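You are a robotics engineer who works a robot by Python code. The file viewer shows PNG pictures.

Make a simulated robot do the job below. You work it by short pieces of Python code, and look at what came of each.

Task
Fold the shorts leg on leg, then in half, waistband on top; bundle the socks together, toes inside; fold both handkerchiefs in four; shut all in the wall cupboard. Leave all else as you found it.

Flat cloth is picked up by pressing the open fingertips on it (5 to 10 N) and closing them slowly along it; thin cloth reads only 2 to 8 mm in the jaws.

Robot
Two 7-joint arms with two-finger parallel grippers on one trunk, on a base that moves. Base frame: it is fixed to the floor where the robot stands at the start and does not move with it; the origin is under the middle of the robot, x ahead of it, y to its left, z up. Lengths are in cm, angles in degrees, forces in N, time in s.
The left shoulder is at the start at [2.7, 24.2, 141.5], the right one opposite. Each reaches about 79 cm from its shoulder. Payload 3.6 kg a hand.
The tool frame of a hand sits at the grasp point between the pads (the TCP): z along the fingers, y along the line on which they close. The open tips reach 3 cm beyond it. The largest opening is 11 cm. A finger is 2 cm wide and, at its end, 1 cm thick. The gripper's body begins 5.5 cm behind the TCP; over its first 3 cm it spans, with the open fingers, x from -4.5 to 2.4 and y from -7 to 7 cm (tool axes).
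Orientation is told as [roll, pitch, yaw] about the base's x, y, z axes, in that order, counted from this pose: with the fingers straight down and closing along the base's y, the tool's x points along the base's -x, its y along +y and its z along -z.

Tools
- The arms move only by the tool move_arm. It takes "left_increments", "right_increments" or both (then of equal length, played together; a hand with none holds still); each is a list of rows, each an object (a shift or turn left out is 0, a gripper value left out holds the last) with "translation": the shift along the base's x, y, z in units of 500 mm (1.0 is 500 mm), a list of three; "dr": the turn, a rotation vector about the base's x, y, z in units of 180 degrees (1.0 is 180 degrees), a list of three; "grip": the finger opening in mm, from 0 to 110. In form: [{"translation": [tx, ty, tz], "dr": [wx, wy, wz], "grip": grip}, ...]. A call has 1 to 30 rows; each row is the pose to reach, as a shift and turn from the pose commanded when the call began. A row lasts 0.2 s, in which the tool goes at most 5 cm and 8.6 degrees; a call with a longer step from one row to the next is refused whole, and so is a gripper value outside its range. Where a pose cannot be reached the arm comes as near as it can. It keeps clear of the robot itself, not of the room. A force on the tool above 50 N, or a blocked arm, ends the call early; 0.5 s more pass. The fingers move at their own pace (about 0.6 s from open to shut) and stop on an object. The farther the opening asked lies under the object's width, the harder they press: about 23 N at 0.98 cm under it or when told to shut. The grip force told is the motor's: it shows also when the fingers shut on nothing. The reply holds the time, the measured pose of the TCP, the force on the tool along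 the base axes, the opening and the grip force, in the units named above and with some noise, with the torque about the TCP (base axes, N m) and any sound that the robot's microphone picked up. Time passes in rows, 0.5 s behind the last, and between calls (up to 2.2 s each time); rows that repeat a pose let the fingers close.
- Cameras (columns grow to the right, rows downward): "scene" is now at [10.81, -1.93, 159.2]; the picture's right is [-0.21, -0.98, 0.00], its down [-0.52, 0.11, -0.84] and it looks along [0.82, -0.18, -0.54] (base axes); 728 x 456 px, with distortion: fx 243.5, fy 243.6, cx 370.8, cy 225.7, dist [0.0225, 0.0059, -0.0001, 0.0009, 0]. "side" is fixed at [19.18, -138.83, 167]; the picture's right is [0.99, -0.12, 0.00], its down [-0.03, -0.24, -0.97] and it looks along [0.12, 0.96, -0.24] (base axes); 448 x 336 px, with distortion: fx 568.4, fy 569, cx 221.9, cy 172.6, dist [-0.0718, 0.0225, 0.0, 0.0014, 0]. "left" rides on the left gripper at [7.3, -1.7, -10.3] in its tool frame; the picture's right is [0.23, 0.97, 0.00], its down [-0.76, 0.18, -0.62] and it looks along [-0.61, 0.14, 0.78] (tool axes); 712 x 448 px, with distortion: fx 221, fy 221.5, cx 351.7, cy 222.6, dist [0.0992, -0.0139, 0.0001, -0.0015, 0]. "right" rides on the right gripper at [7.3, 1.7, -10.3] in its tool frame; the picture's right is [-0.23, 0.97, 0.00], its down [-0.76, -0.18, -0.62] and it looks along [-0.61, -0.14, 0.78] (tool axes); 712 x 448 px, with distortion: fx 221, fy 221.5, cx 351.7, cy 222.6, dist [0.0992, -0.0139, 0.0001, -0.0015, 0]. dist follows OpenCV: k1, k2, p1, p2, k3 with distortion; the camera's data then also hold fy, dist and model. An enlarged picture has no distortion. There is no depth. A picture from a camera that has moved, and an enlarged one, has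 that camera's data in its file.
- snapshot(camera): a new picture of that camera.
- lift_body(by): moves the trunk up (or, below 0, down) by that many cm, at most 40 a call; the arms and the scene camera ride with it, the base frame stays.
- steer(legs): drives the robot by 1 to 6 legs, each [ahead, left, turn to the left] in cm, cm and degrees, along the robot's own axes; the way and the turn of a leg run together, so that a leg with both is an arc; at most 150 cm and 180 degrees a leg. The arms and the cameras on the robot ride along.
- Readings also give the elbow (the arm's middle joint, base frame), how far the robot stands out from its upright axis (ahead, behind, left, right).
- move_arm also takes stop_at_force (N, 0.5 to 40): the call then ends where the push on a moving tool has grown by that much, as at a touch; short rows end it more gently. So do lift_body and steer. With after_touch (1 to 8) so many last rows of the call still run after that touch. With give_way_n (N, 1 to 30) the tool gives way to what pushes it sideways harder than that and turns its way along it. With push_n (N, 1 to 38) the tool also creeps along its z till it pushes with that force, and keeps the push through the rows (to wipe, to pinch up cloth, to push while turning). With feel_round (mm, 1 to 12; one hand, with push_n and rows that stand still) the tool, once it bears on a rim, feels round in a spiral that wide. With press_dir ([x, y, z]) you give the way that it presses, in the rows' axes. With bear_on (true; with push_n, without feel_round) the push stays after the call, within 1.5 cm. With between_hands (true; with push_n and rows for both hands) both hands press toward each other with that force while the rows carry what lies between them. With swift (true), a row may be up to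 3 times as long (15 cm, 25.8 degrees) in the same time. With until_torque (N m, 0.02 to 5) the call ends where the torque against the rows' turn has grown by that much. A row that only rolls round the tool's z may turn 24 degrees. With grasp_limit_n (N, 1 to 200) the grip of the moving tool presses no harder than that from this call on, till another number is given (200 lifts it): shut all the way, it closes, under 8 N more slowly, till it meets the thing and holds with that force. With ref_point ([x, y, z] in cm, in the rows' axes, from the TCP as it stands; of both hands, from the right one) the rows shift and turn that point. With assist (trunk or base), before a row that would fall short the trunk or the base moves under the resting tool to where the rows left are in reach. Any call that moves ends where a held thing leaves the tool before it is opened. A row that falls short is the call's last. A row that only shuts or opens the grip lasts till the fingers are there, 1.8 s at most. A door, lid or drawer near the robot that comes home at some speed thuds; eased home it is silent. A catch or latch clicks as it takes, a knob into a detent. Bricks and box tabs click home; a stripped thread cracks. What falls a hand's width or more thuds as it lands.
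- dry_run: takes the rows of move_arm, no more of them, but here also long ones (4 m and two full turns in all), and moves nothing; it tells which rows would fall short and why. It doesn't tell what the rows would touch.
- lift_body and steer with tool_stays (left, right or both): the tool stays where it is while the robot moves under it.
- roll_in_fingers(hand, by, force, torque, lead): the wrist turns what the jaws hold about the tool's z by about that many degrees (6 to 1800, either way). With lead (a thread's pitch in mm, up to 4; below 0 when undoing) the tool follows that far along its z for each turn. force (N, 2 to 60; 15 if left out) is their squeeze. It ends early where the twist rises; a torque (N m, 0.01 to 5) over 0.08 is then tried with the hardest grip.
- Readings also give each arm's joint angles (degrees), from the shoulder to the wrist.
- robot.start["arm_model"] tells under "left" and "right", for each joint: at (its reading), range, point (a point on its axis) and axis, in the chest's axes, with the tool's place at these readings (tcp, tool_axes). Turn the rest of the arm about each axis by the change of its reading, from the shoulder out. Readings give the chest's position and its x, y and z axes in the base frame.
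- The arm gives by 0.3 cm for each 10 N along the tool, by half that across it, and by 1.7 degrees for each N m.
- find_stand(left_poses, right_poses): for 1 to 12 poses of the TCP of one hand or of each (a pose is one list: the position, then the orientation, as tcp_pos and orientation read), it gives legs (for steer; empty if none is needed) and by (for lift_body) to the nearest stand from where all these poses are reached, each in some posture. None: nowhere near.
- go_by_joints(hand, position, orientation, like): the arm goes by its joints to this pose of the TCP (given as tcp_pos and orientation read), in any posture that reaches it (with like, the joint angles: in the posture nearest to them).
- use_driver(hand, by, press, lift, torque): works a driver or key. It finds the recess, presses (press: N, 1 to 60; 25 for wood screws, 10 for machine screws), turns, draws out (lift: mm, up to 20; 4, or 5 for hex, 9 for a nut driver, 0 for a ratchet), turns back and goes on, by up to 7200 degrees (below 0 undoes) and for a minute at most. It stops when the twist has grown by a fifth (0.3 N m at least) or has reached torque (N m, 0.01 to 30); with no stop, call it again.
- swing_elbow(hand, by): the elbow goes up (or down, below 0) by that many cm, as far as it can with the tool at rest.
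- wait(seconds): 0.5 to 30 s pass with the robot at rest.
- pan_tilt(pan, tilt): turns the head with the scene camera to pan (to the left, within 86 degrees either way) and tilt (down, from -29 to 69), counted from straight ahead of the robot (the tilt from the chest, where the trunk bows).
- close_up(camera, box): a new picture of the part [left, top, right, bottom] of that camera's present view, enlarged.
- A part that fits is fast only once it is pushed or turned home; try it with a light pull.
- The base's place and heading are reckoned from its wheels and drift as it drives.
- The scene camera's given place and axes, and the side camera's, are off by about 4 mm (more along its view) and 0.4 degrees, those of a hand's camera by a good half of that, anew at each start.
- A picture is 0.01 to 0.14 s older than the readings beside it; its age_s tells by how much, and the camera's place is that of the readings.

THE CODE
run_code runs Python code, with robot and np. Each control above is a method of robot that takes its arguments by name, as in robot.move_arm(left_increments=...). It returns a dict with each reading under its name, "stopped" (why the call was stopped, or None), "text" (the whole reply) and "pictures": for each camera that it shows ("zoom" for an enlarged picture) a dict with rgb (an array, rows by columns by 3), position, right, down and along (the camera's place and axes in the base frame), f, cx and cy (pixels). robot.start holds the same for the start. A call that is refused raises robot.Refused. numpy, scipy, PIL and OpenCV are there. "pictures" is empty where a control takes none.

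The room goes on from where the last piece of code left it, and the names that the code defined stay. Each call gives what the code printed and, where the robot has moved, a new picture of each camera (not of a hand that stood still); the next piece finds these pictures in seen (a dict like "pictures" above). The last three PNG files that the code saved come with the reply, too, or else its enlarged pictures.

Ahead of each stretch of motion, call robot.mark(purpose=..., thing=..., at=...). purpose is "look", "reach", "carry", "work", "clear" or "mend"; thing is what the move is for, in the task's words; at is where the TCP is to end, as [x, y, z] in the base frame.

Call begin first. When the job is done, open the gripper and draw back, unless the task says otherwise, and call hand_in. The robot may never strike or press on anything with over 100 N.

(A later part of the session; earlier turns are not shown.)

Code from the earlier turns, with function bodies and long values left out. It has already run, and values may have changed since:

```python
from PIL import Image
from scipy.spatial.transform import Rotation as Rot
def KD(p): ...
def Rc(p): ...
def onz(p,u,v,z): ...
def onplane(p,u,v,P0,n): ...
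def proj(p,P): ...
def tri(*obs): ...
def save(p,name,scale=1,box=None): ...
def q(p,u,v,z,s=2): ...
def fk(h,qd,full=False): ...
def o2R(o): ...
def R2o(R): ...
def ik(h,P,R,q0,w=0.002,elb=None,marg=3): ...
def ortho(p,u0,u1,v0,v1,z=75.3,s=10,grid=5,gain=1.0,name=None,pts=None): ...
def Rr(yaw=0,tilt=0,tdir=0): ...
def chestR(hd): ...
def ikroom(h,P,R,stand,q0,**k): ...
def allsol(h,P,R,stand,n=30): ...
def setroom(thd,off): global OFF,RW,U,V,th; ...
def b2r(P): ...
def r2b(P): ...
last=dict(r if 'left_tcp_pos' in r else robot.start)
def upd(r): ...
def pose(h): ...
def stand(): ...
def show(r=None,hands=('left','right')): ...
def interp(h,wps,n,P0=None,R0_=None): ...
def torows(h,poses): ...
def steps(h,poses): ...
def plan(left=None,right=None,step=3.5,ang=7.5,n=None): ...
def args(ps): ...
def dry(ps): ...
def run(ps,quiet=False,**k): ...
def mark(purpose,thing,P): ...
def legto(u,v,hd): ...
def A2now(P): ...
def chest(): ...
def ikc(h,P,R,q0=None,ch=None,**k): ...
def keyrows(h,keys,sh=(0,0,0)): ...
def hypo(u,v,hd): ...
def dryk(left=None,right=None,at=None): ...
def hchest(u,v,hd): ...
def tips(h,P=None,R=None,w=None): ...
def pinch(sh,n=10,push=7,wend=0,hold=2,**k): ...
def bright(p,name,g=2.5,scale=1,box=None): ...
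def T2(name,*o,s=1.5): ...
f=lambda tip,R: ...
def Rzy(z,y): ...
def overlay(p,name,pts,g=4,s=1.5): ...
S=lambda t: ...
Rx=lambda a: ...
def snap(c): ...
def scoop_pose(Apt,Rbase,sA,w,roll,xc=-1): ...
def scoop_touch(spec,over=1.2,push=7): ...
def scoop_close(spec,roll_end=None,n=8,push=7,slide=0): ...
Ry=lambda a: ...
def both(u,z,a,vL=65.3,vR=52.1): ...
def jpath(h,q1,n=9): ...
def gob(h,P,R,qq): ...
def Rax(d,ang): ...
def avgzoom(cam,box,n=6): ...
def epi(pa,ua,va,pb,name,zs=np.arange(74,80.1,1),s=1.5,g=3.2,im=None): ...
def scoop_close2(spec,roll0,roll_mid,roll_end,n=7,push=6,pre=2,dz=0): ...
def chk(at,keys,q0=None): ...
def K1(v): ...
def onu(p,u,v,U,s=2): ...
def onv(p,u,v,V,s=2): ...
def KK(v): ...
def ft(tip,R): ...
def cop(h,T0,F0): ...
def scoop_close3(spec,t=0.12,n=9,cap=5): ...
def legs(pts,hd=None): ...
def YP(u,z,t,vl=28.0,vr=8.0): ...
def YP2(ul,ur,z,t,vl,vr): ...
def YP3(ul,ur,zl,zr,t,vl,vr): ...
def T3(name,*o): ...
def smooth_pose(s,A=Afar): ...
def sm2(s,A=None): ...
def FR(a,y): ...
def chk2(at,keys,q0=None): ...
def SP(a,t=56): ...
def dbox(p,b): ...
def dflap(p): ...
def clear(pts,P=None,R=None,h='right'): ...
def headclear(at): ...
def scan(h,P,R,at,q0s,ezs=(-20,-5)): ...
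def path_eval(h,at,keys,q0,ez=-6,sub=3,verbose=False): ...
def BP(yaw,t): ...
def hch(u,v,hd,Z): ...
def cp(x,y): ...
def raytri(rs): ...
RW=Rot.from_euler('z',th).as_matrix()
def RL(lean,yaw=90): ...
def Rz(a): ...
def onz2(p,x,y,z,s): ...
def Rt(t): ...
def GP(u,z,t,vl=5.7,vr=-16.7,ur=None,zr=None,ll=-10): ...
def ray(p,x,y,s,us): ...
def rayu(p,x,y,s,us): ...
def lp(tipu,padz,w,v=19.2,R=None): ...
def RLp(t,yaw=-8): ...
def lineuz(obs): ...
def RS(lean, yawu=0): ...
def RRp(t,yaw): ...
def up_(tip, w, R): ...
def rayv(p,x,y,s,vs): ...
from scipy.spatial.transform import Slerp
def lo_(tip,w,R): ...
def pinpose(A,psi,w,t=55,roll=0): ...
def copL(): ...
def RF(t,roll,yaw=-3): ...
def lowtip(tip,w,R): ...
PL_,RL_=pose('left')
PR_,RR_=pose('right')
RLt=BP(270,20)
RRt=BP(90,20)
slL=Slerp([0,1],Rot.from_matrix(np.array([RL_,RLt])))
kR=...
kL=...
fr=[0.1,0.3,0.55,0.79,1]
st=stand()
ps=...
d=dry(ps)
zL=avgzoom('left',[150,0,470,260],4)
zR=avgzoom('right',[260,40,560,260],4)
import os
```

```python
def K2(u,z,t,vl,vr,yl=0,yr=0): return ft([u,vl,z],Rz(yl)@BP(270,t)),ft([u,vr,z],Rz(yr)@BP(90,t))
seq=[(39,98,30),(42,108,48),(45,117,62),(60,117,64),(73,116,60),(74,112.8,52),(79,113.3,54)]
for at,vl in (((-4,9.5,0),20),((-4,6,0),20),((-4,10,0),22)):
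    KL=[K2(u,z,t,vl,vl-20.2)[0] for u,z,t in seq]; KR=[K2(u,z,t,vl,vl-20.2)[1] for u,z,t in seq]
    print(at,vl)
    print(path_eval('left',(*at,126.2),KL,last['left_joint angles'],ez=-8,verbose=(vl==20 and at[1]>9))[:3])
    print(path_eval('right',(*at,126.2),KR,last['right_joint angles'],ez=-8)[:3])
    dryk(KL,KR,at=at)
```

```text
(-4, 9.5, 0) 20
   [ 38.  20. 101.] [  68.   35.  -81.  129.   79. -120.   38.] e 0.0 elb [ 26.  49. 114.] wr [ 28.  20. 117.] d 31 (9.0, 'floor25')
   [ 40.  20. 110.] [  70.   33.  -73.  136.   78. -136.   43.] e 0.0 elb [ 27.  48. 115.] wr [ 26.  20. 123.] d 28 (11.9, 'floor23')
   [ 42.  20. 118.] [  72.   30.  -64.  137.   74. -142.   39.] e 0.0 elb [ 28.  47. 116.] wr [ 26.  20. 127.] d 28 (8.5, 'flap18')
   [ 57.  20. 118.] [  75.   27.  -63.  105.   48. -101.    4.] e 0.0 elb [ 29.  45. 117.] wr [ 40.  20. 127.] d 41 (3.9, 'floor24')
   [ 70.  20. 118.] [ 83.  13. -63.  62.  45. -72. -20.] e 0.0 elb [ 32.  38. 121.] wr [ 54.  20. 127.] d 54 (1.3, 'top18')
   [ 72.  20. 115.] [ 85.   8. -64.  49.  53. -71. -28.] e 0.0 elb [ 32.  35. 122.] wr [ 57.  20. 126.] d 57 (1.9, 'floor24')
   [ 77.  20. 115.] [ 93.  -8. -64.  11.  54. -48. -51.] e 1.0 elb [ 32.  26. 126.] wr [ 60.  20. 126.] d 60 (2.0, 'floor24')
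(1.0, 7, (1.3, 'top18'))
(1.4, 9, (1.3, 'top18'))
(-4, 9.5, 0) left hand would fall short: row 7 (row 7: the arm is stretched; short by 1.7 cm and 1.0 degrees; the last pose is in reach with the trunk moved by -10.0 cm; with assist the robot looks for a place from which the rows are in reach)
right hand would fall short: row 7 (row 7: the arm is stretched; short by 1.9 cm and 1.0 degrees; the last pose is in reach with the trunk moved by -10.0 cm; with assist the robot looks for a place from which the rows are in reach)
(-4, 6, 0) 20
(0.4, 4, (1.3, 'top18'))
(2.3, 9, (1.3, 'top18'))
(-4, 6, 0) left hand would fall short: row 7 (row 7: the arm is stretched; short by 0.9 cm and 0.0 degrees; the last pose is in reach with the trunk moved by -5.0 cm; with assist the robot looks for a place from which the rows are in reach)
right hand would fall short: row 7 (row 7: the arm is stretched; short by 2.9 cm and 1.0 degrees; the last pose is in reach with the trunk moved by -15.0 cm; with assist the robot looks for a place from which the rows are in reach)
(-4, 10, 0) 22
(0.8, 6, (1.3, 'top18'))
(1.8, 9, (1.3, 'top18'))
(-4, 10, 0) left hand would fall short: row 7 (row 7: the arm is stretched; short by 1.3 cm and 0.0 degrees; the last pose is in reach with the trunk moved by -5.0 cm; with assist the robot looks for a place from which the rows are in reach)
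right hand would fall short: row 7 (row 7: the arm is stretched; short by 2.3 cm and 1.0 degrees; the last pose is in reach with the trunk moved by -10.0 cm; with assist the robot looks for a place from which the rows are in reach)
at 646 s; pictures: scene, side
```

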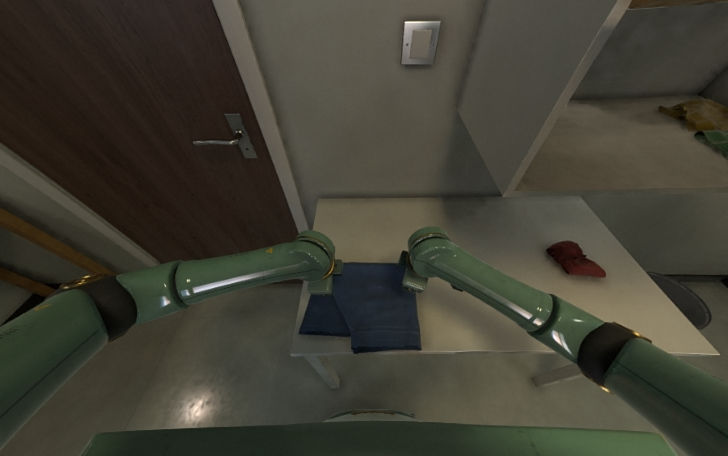

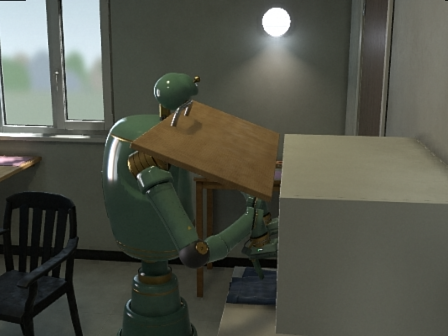

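```python
RLv=BP(270,-3.3); RRv=BP(90,-3.3)
mark('reach','shorts',[52.3,63.4,77.5])
ps=plan(left=[(0.7,*ft([52.3,73.8,81.3],BP(270,1)),76),(1,*ft([52.7,73.6,78.6],RLv),74)],right=[(0.7,*ft([51.4,53.3,81.3],BP(90,1)),76),(1,*ft([51.8,53.3,78.4],RRv),74)],step=2.5,ang=6)
d=dry(ps)
if 'every row' in d['text']:
    r=run(ps)
    zL2=avgzoom('left',[220,20,520,250],4); zR2=avgzoom('right',[200,20,500,250],4)
    bright(zL2,'a.png',3,1.4); bright(zR2,'b.png',3,1.4)
```

```text
DRY 8 every row is in reach
  > left joints allow a turn about the tool's z of: [150.0, -190.0]
  > right joints allow a turn about the tool's z of: [210.0, -150.0]
left P [52.77 73.55 81.59] z [-0.06 -0.   -1.  ] y [ 1.   -0.   -0.06] w 7.28 gf 0.0 F [-0.35  0.24 -0.4 ] 
   q [59.3, 11.7, -74.6, 57.6, 87.7, -95.2, -17.4] elb [ 32.28  91.24 108.61]
right P [51.95 53.2  81.3 ] z [-0.06 -0.   -1.  ] y [-1.   -0.    0.06] w 7.31 gf 0.0 F [ 0.16  0.74 -0.4 ] 
   q [49.4, 10.1, -56.3, 61.5, 76.8, -106.3, -16.2] elb [ 30.1   36.24 105.01]
stand [  1.97  63.01   0.65 126.27] t 648.7
at 649 s; pictures: scene, right, left, side, a.png, b.png
```

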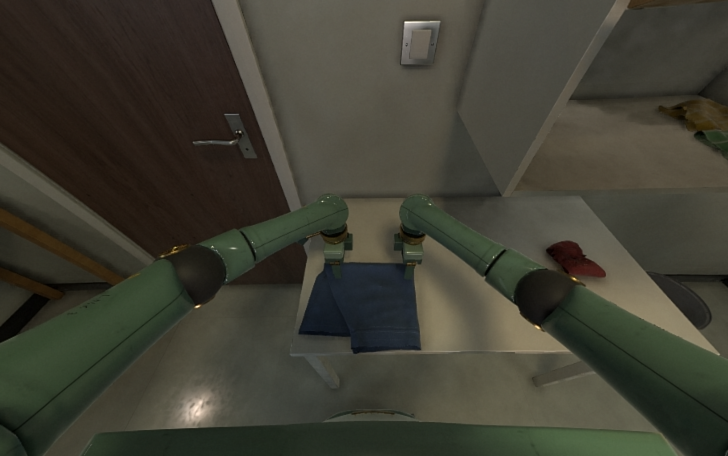

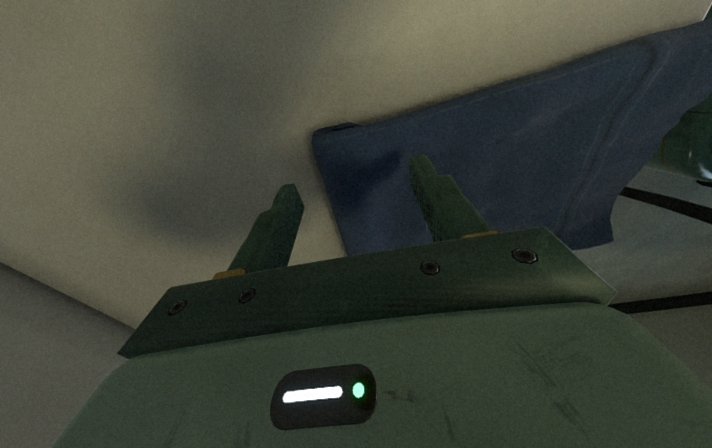

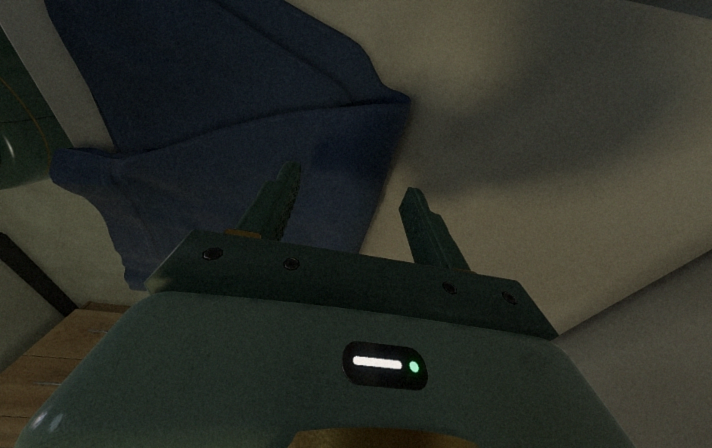

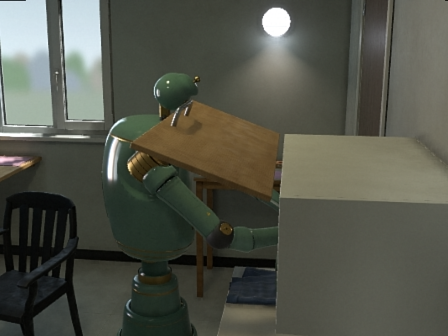

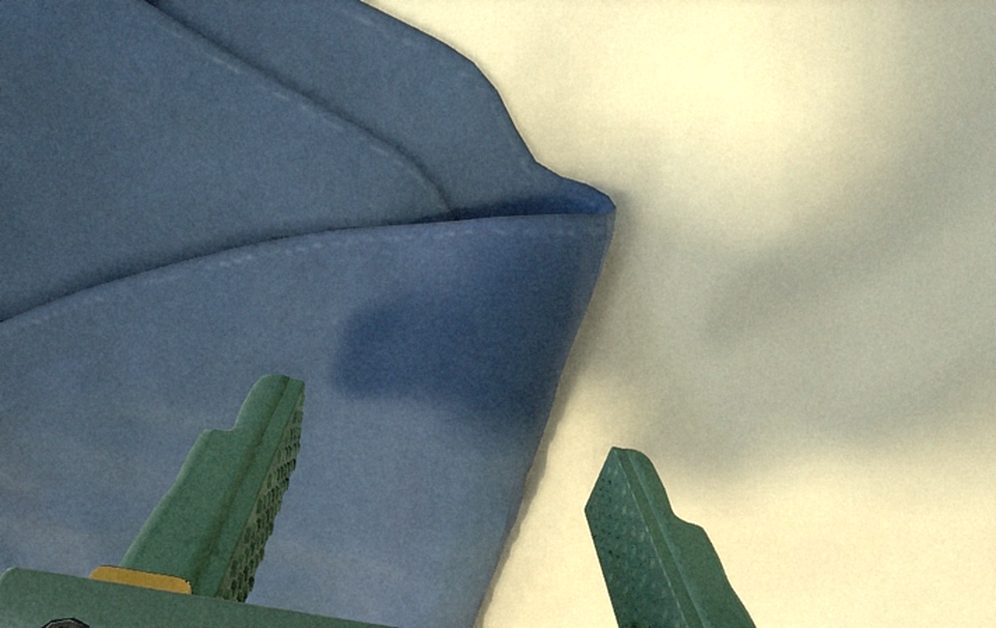

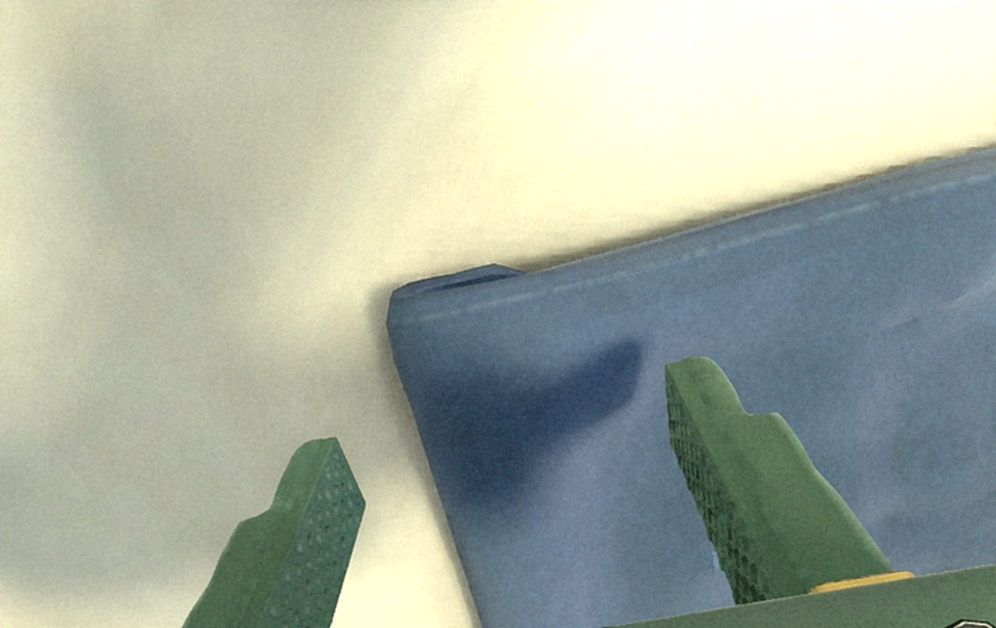

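```python
for xy in [(615,208),(570,350),(535,460),(455,218),(400,152)]: print('L',xy,q(zL2,*xy,75.2,1.4),q(zL2,*xy,76,1.4))
for xy in [(390,300),(405,385),(440,495)]: print('R',xy,q(zR2,*xy,75.2,1.4),q(zR2,*xy,76,1.4))
T3('Lcorner',(zL,757,256,1.4),(zL2,615,208,1.4)); T3('Linner',(zL,660,267,1.4),(zL2,455,218,1.4)); T3('Rcorner',(zR,197,248,1.4),(zR2,392,292,1.4))
for h in ('left','right'):
    P,R=pose(h); s=np.sign(R[0,1]); print(h,'A',P+R@np.array([0,s*3.65,3]),'B',P+R@np.array([0,-s*3.65,3]))
```

```text
L (615, 208) [55.16 78.81 75.2 ] [55.   78.92 76.  ]
L (570, 350) [55.29 75.37 75.2 ] [55.12 75.63 76.  ]
L (535, 460) [55.42 71.95 75.2 ] [55.24 72.37 76.  ]
L (455, 218) [51.59 77.73 75.2 ] [51.59 77.88 76.  ]
L (400, 152) [50.07 78.74 75.2 ] [50.15 78.85 76.  ]
R (390, 300) [53.72 50.29 75.2 ] [53.59 50.08 76.  ]
R (405, 385) [54.07 52.49 75.2 ] [53.92 52.18 76.  ]
R (440, 495) [54.17 56.11 75.2 ] [54.01 55.62 76.  ]
Lcorner [55.02 78.82 75.88] [0.08, 0.08]
Linner [51.58 77.59 74.89] [0.08, 0.08]
Rcorner [53.54 50.05 75.72] [0.06, 0.06]
left A [56.24 73.54 78.38] B [48.95 73.55 78.81]
right A [55.4  53.2  78.08] B [48.12 53.2  78.54]
at 649 s; pictures: none, as the robot has not moved
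```

```python
B0={h:(np.array(last[h+'_ft_force'])@RW,np.array(last[h+'_torque'])@RW) for h in ('left','right')}
run(plan(left=[(1,*ft([52.35,73.6,75.7],RLv))],right=[(1,*ft([51.1,53.3,75.4],RRv))],n=3),quiet=True)
r=upd(robot.move_arm(left_increments=[{}]*6,right_increments=[{}]*6,push_n=6,press_dir=[0,0,-1])); show(r)
for h in ('left','right'):
    P,R=pose(h); s=np.sign(R[0,1]); print(h,'A',P+R@np.array([0,s*3.65,3]),'B',P+R@np.array([0,-s*3.65,3])); cop(h,B0[h][1],B0[h][0])
zL2=avgzoom('left',[220,20,520,250],3); zR2=avgzoom('right',[200,20,500,250],3)
bright(zL2,'a.png',3,1.4); bright(zR2,'b.png',3,1.4)
```

```text
> left joints allow a turn about the tool's z of: [140.0, -200.0]
  > right joints allow a turn about the tool's z of: [210.0, -150.0]
left P [52.63 73.6  77.68] z [-0.06 -0.   -1.  ] y [ 1.    0.   -0.06] w 7.31 gf 0.5 F [-0.6  0.5  4.6] 
   q [56.9, 7.5, -74.6, 47.3, 83.7, -88.2, -25.1] elb [ 31.69  89.   107.41]
right P [51.32 53.35 77.19] z [-0.06  0.   -1.  ] y [-1.   -0.    0.06] w 7.31 gf 0.1 F [-0.04  0.2   2.7 ] 
   q [47.6, 7.6, -57.6, 54.0, 71.1, -97.0, -22.7] elb [ 29.4   37.63 104.21]
stand [  1.97  63.01   0.65 126.28] t 651.3
left A [56.08 73.6  74.46] B [48.8  73.59 74.92]
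F [-0.25  0.26  5.  ] T [-0.04  0.17  0.  ] cop u,v -3.15 -0.99
right A [54.8  53.35 73.99] B [47.51 53.35 74.4 ]
F [-0.2  -0.55  3.1 ] T [0.06 0.07 0.  ] cop u,v -2.13 2.38
at 651 s; pictures: scene, right, left, side, a.png, b.png
```

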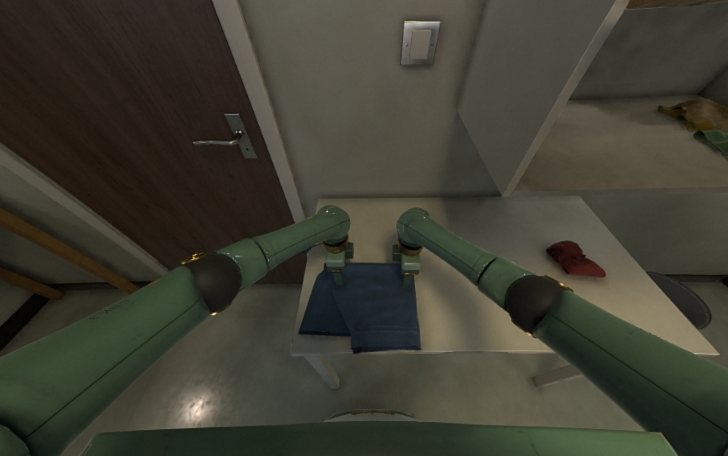

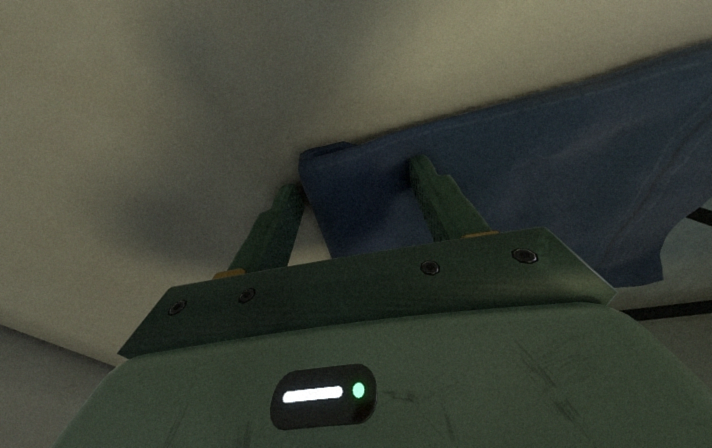

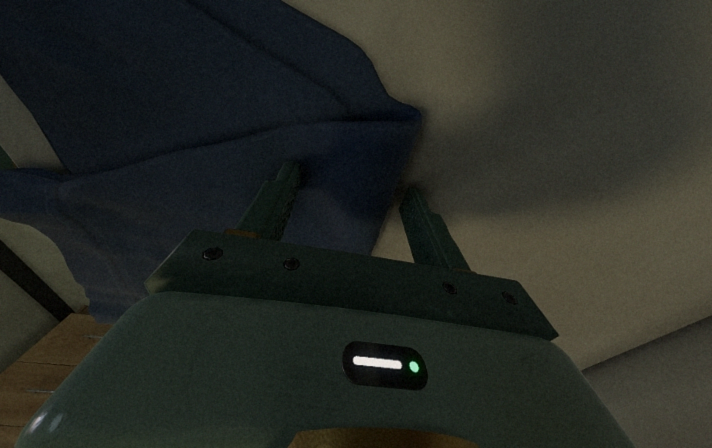

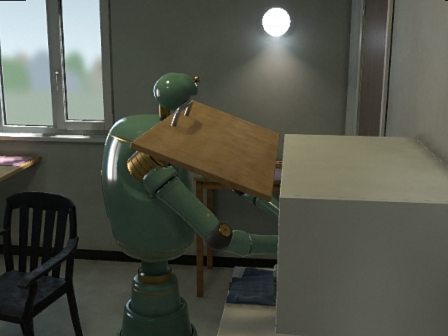

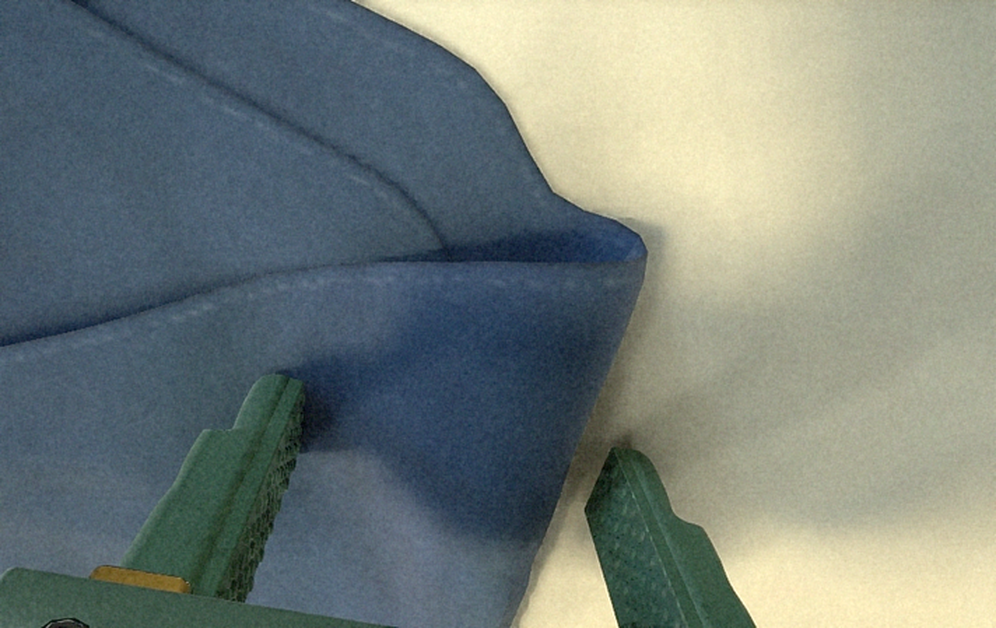

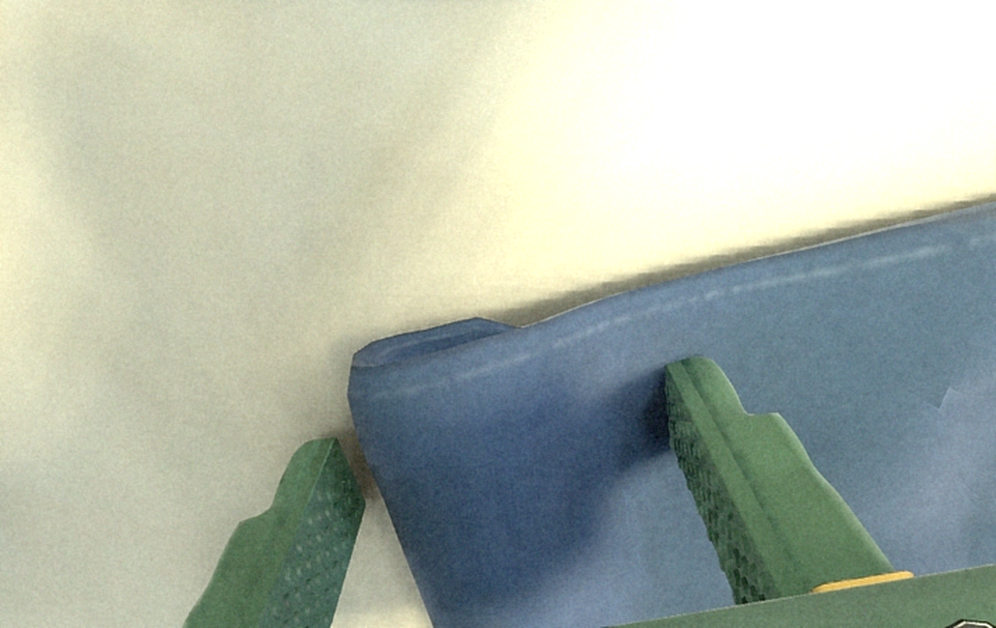

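```python
ps={}
for h,yw in (('left',270),('right',90)):
    P,R=pose(h); s=np.sign(R[0,1]); Bp=P+R@np.array([0,-s*3.65,3]); out=[]
    if h=='right': Bp[2]-=0.08
    for i in range(1,14):
        k=min(i/11,1); w=7.3*(1-k); we=max(w,1.0)
        ro=min(7,np.degrees(np.arcsin(0.5/(we+.6)))); Ri=BP(yw,-ro)
        Bi=Bp+[(7.3-we)/2,0,0]
        out.append((Bi-Ri@np.array([0,-s*we/2,3]),Ri,w*10 if w>=1.2 else 0))
    ps[h]=out
d=dry(ps)
if 'every row' in d['text']:
    r=run(ps,push_n=6,press_dir=[0,0,-1],grasp_limit_n=200)
    zL2=avgzoom('left',[220,20,520,250],3); zR2=avgzoom('right',[200,20,500,250],3)
    bright(zL2,'a.png',3,1.4); bright(zR2,'b.png',3,1.4)
    zSh=avgzoom('scene',[280,220,450,360],3); bright(zSh,'c.png',2.2,1.3)
```

```text
DRY 13 every row is in reach
  > left joints allow a turn about the tool's z of: [140.0, -200.0]
  > right joints allow a turn about the tool's z of: [220.0, -140.0]
left P [52.81 73.45 78.09] z [-0.11  0.   -0.99] y [ 0.99 -0.   -0.11] w 0.84 gf 17.8 F [-0.44 -0.9   6.1 ] 
   q [58.1, 4.5, -73.3, 41.3, 86.5, -91.0, -27.5] elb [ 32.22  87.35 107.99]
right P [51.49 53.46 77.28] z [-0.12  0.   -0.99] y [-0.99  0.    0.12] w 1.23 gf 22.2 F [-1.58  1.33  5.6 ] 
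   q [49.8, 4.8, -56.4, 47.0, 74.0, -98.8, -25.5] elb [ 30.26  39.11 104.99]
stand [  1.97  63.01   0.65 126.28] t 655.0
at 655 s; pictures: scene, right, left, side, a.png, b.png, c.png
```

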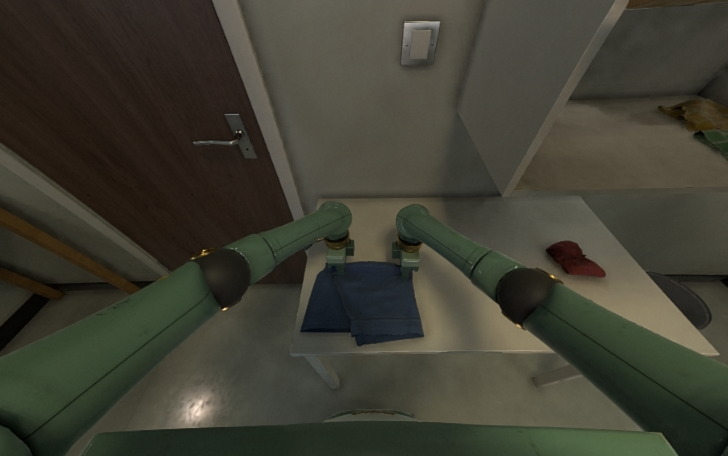

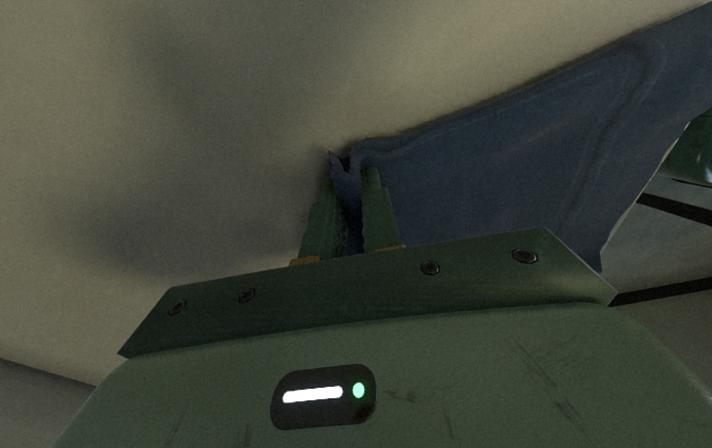

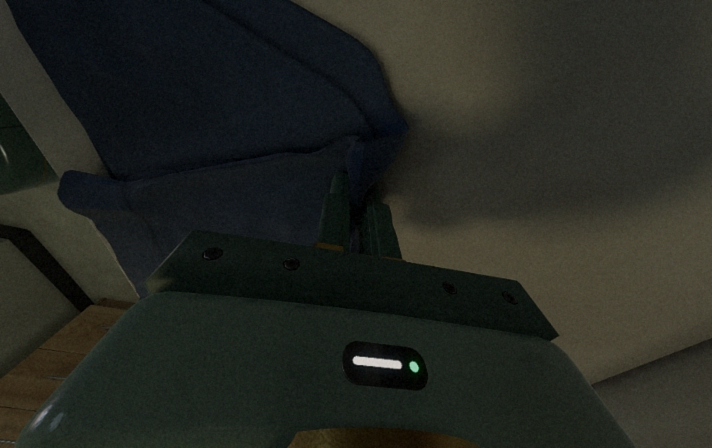

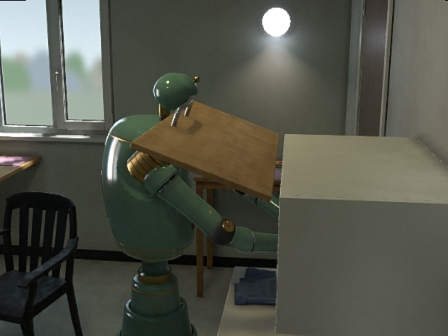

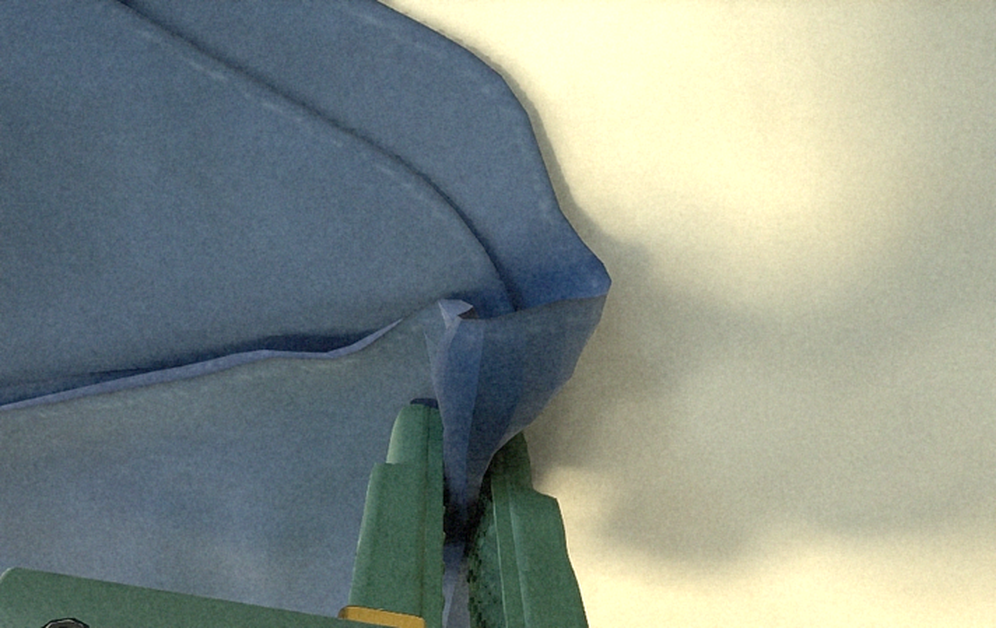

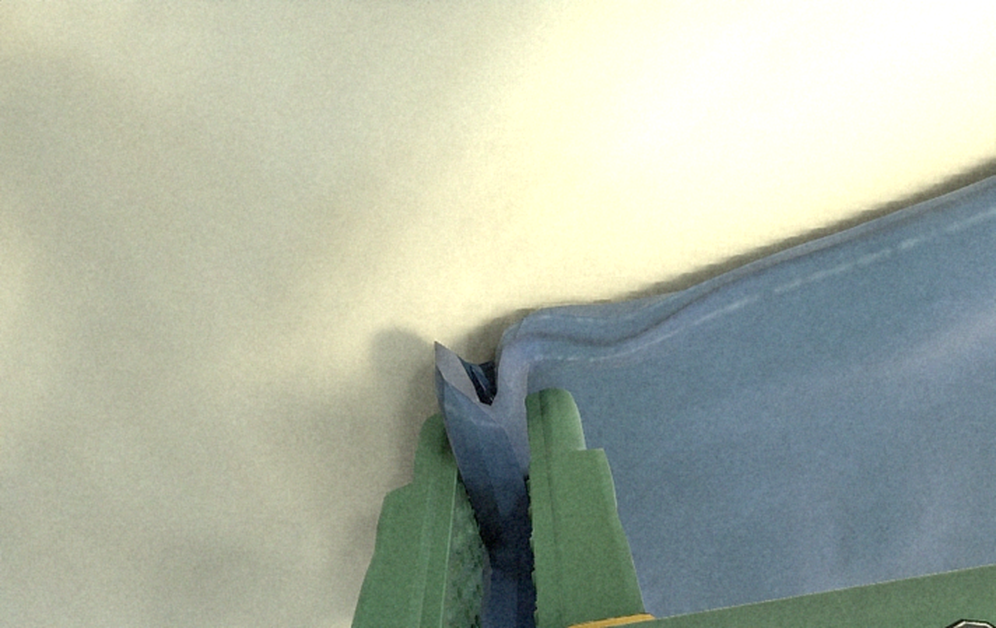

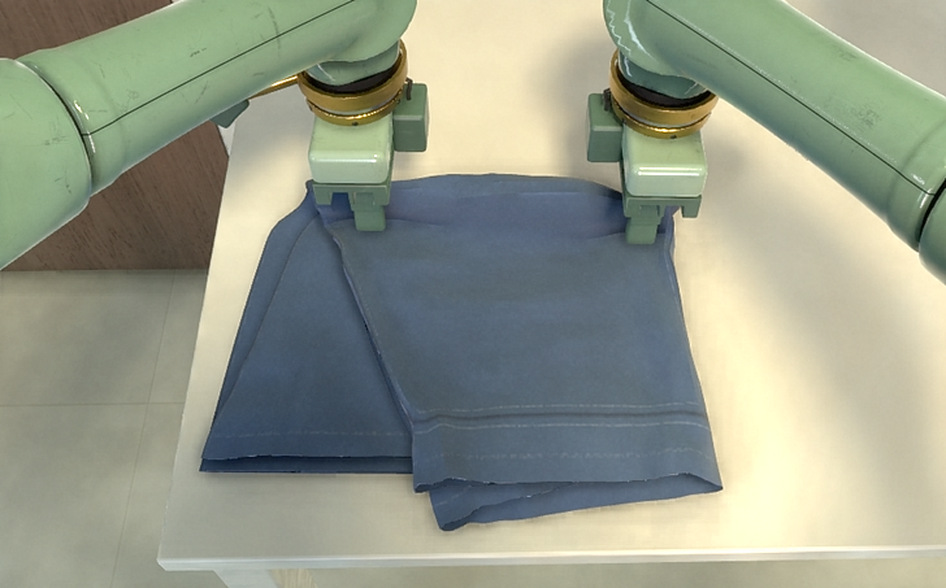

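```python
PL_,RL_=pose('left'); PR_,RR_=pose('right')
tL=PL_+3*RL_[:,2]; tR=PR_+3*RR_[:,2]; print(tL,tR)
mark('carry','shorts',[72,12,115])
ps=plan(left=[(1,*ft(tL+[-2,0,7],BP(270,5)))],right=[(1,*ft(tR+[-1.6,0,7.3],BP(90,5)))],n=6)
r=run(ps)
zL2=avgzoom('left',[180,0,520,260],3); zR2=avgzoom('right',[200,0,540,260],3)
bright(zL2,'a.png',3,1.4); bright(zR2,'b.png',3,1.4)
zSh=avgzoom('scene',[280,220,450,360],3); bright(zSh,'c.png',2.2,1.3)
```

```text
[52.47 73.46 75.11] [51.12 53.47 74.3 ]
  > left joints allow a turn about the tool's z of: [170.0, -180.0]
  > right joints allow a turn about the tool's z of: [200.0, -170.0]
left P [50.14 73.59 84.77] z [ 0.09  0.   -1.  ] y [1.   0.   0.09] w 0.8 gf 17.0 F [-0.26 -0.25 -1.2 ] 
   q [57.6, 20.8, -75.9, 81.1, 81.4, -98.0, -2.3] elb [ 30.94  96.13 108.4 ]
right P [49.24 53.37 84.34] z [ 0.09 -0.01 -1.  ] y [-1.    0.   -0.09] w 1.19 gf 20.6 F [-0.46  1.85 -1.  ] 
   q [44.5, 17.4, -57.4, 83.9, 73.1, -110.6, -3.5] elb [ 27.69  32.3  103.6 ]
stand [  1.97  63.01   0.65 126.28] t 656.9
at 658 s; pictures: scene, right, left, side, a.png, b.png, c.png
```

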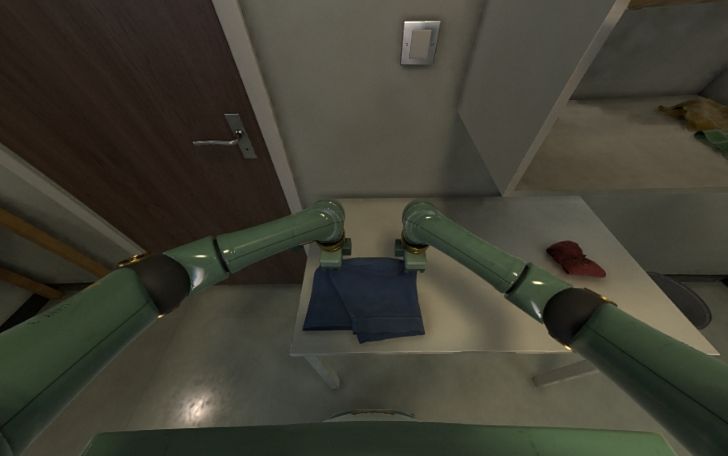

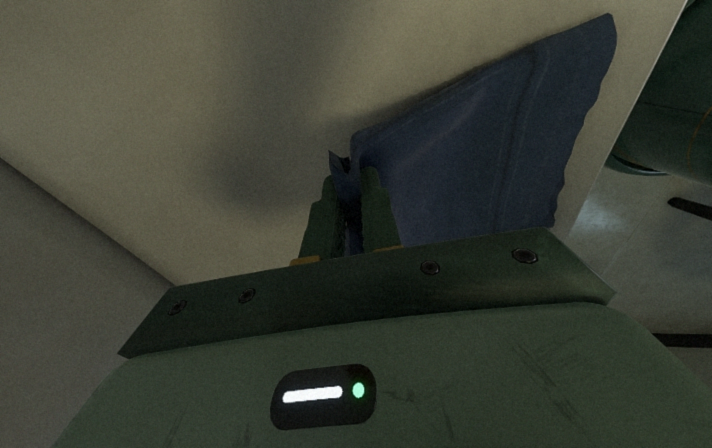

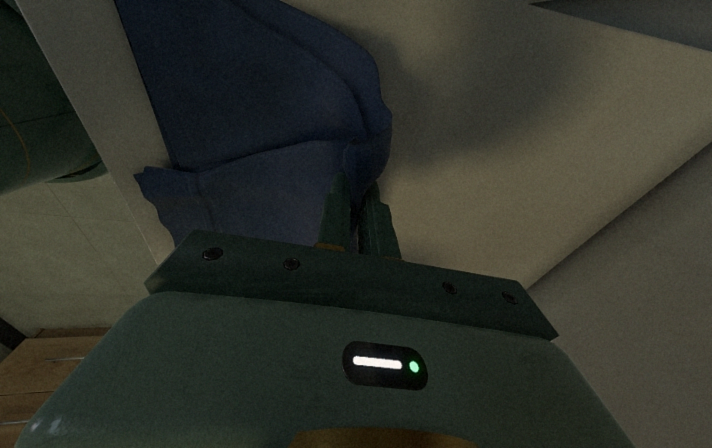

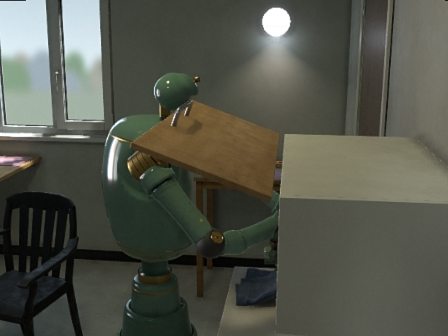

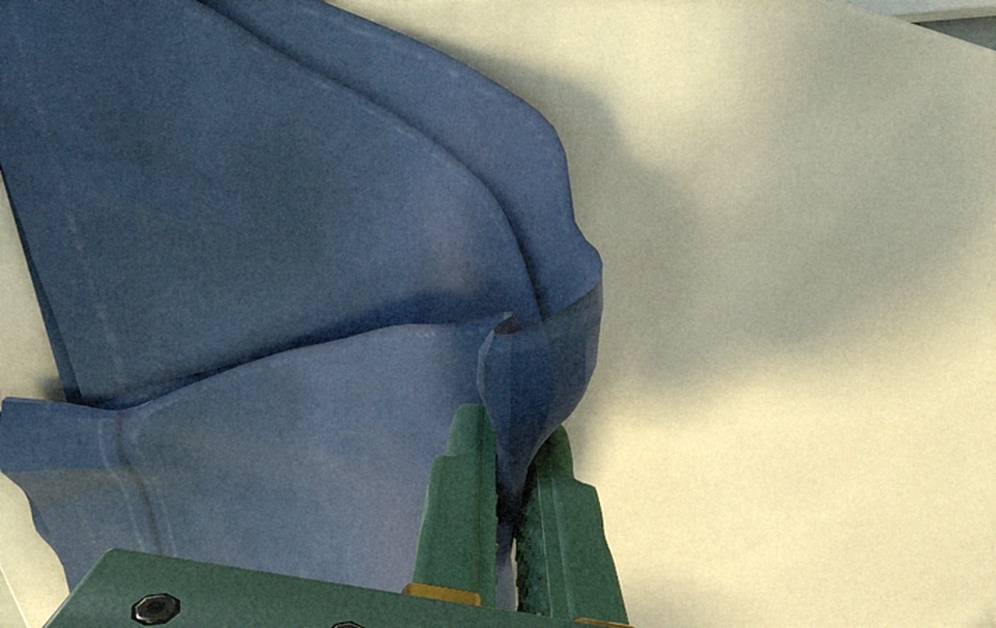

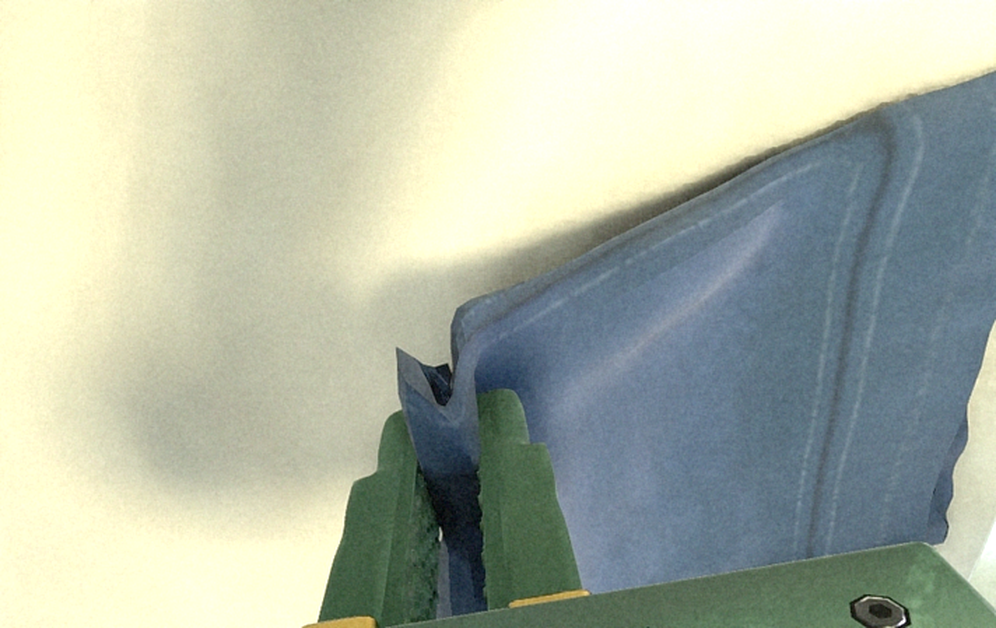

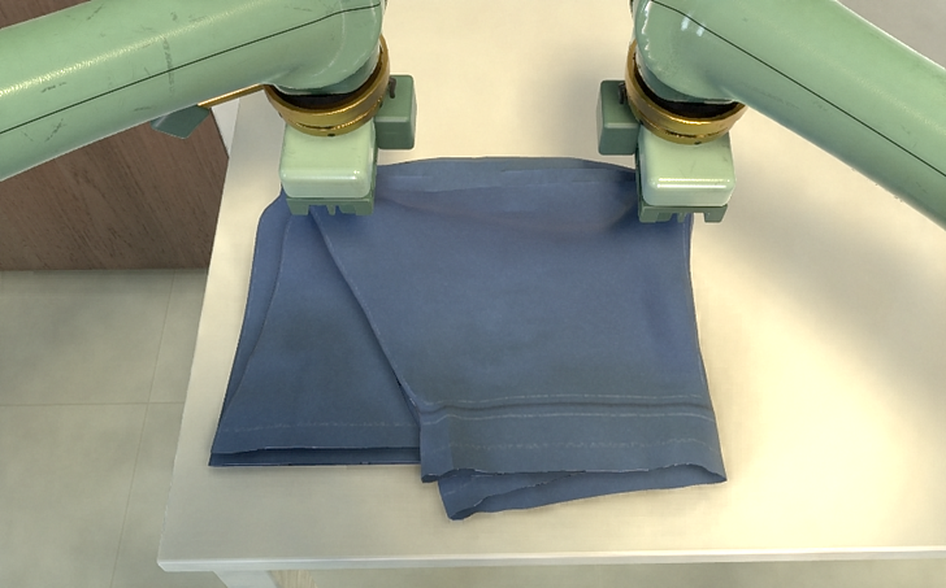

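```python
PL_,RL_=pose('left'); PR_,RR_=pose('right')
tL=PL_+3*RL_[:,2]; tR=PR_+3*RR_[:,2]; print(tL,tR)
ps=plan(left=[(0.5,*ft([47,73.5,90.5],BP(270,16))),(1,*ft([45,73.5,99],BP(270,28)))],right=[(0.5,*ft([46.2,53.45,90.1],BP(90,16))),(1,*ft([44.3,53.45,98.6],BP(90,28)))],step=2.0)
d=dry(ps)
if 'every row' in d['text']:
    r=run(ps)
    zL2=avgzoom('left',[100,0,520,300],3); zR2=avgzoom('right',[200,0,620,300],3)
    bright(zL2,'a.png',3,1.4); bright(zR2,'b.png',3,1.4)
    zSh=avgzoom('scene',[270,190,460,350],3); bright(zSh,'c.png',2.4,1.3)
```

```text
[50.39 73.6  81.78] [49.5  53.36 81.35]
DRY 11 every row is in reach
  > left joints allow a turn about the tool's z of: [210.0, -130.0]
  > right joints allow a turn about the tool's z of: [140.0, -210.0]
left P [ 43.63  73.5  101.66] z [ 0.47 -0.   -0.88] y [0.88 0.   0.47] w 0.77 gf 17.0 F [-0.24 -0.35 -1.4 ] 
   q [69.4, 32.6, -79.3, 126.7, 84.3, -122.0, 37.4] elb [ 31.85 102.03 114.61]
right P [ 42.87  53.45 101.16] z [ 0.47  0.   -0.88] y [-0.88 -0.   -0.47] w 1.15 gf 20.8 F [-0.03  1.22 -1.4 ] 
   q [50.6, 27.5, -61.4, 128.4, 85.1, -141.4, 37.6] elb [ 28.77  27.13 106.9 ]
stand [  1.97  63.01   0.65 126.29] t 660.3
at 662 s; pictures: scene, right, left, side, a.png, b.png, c.png
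```

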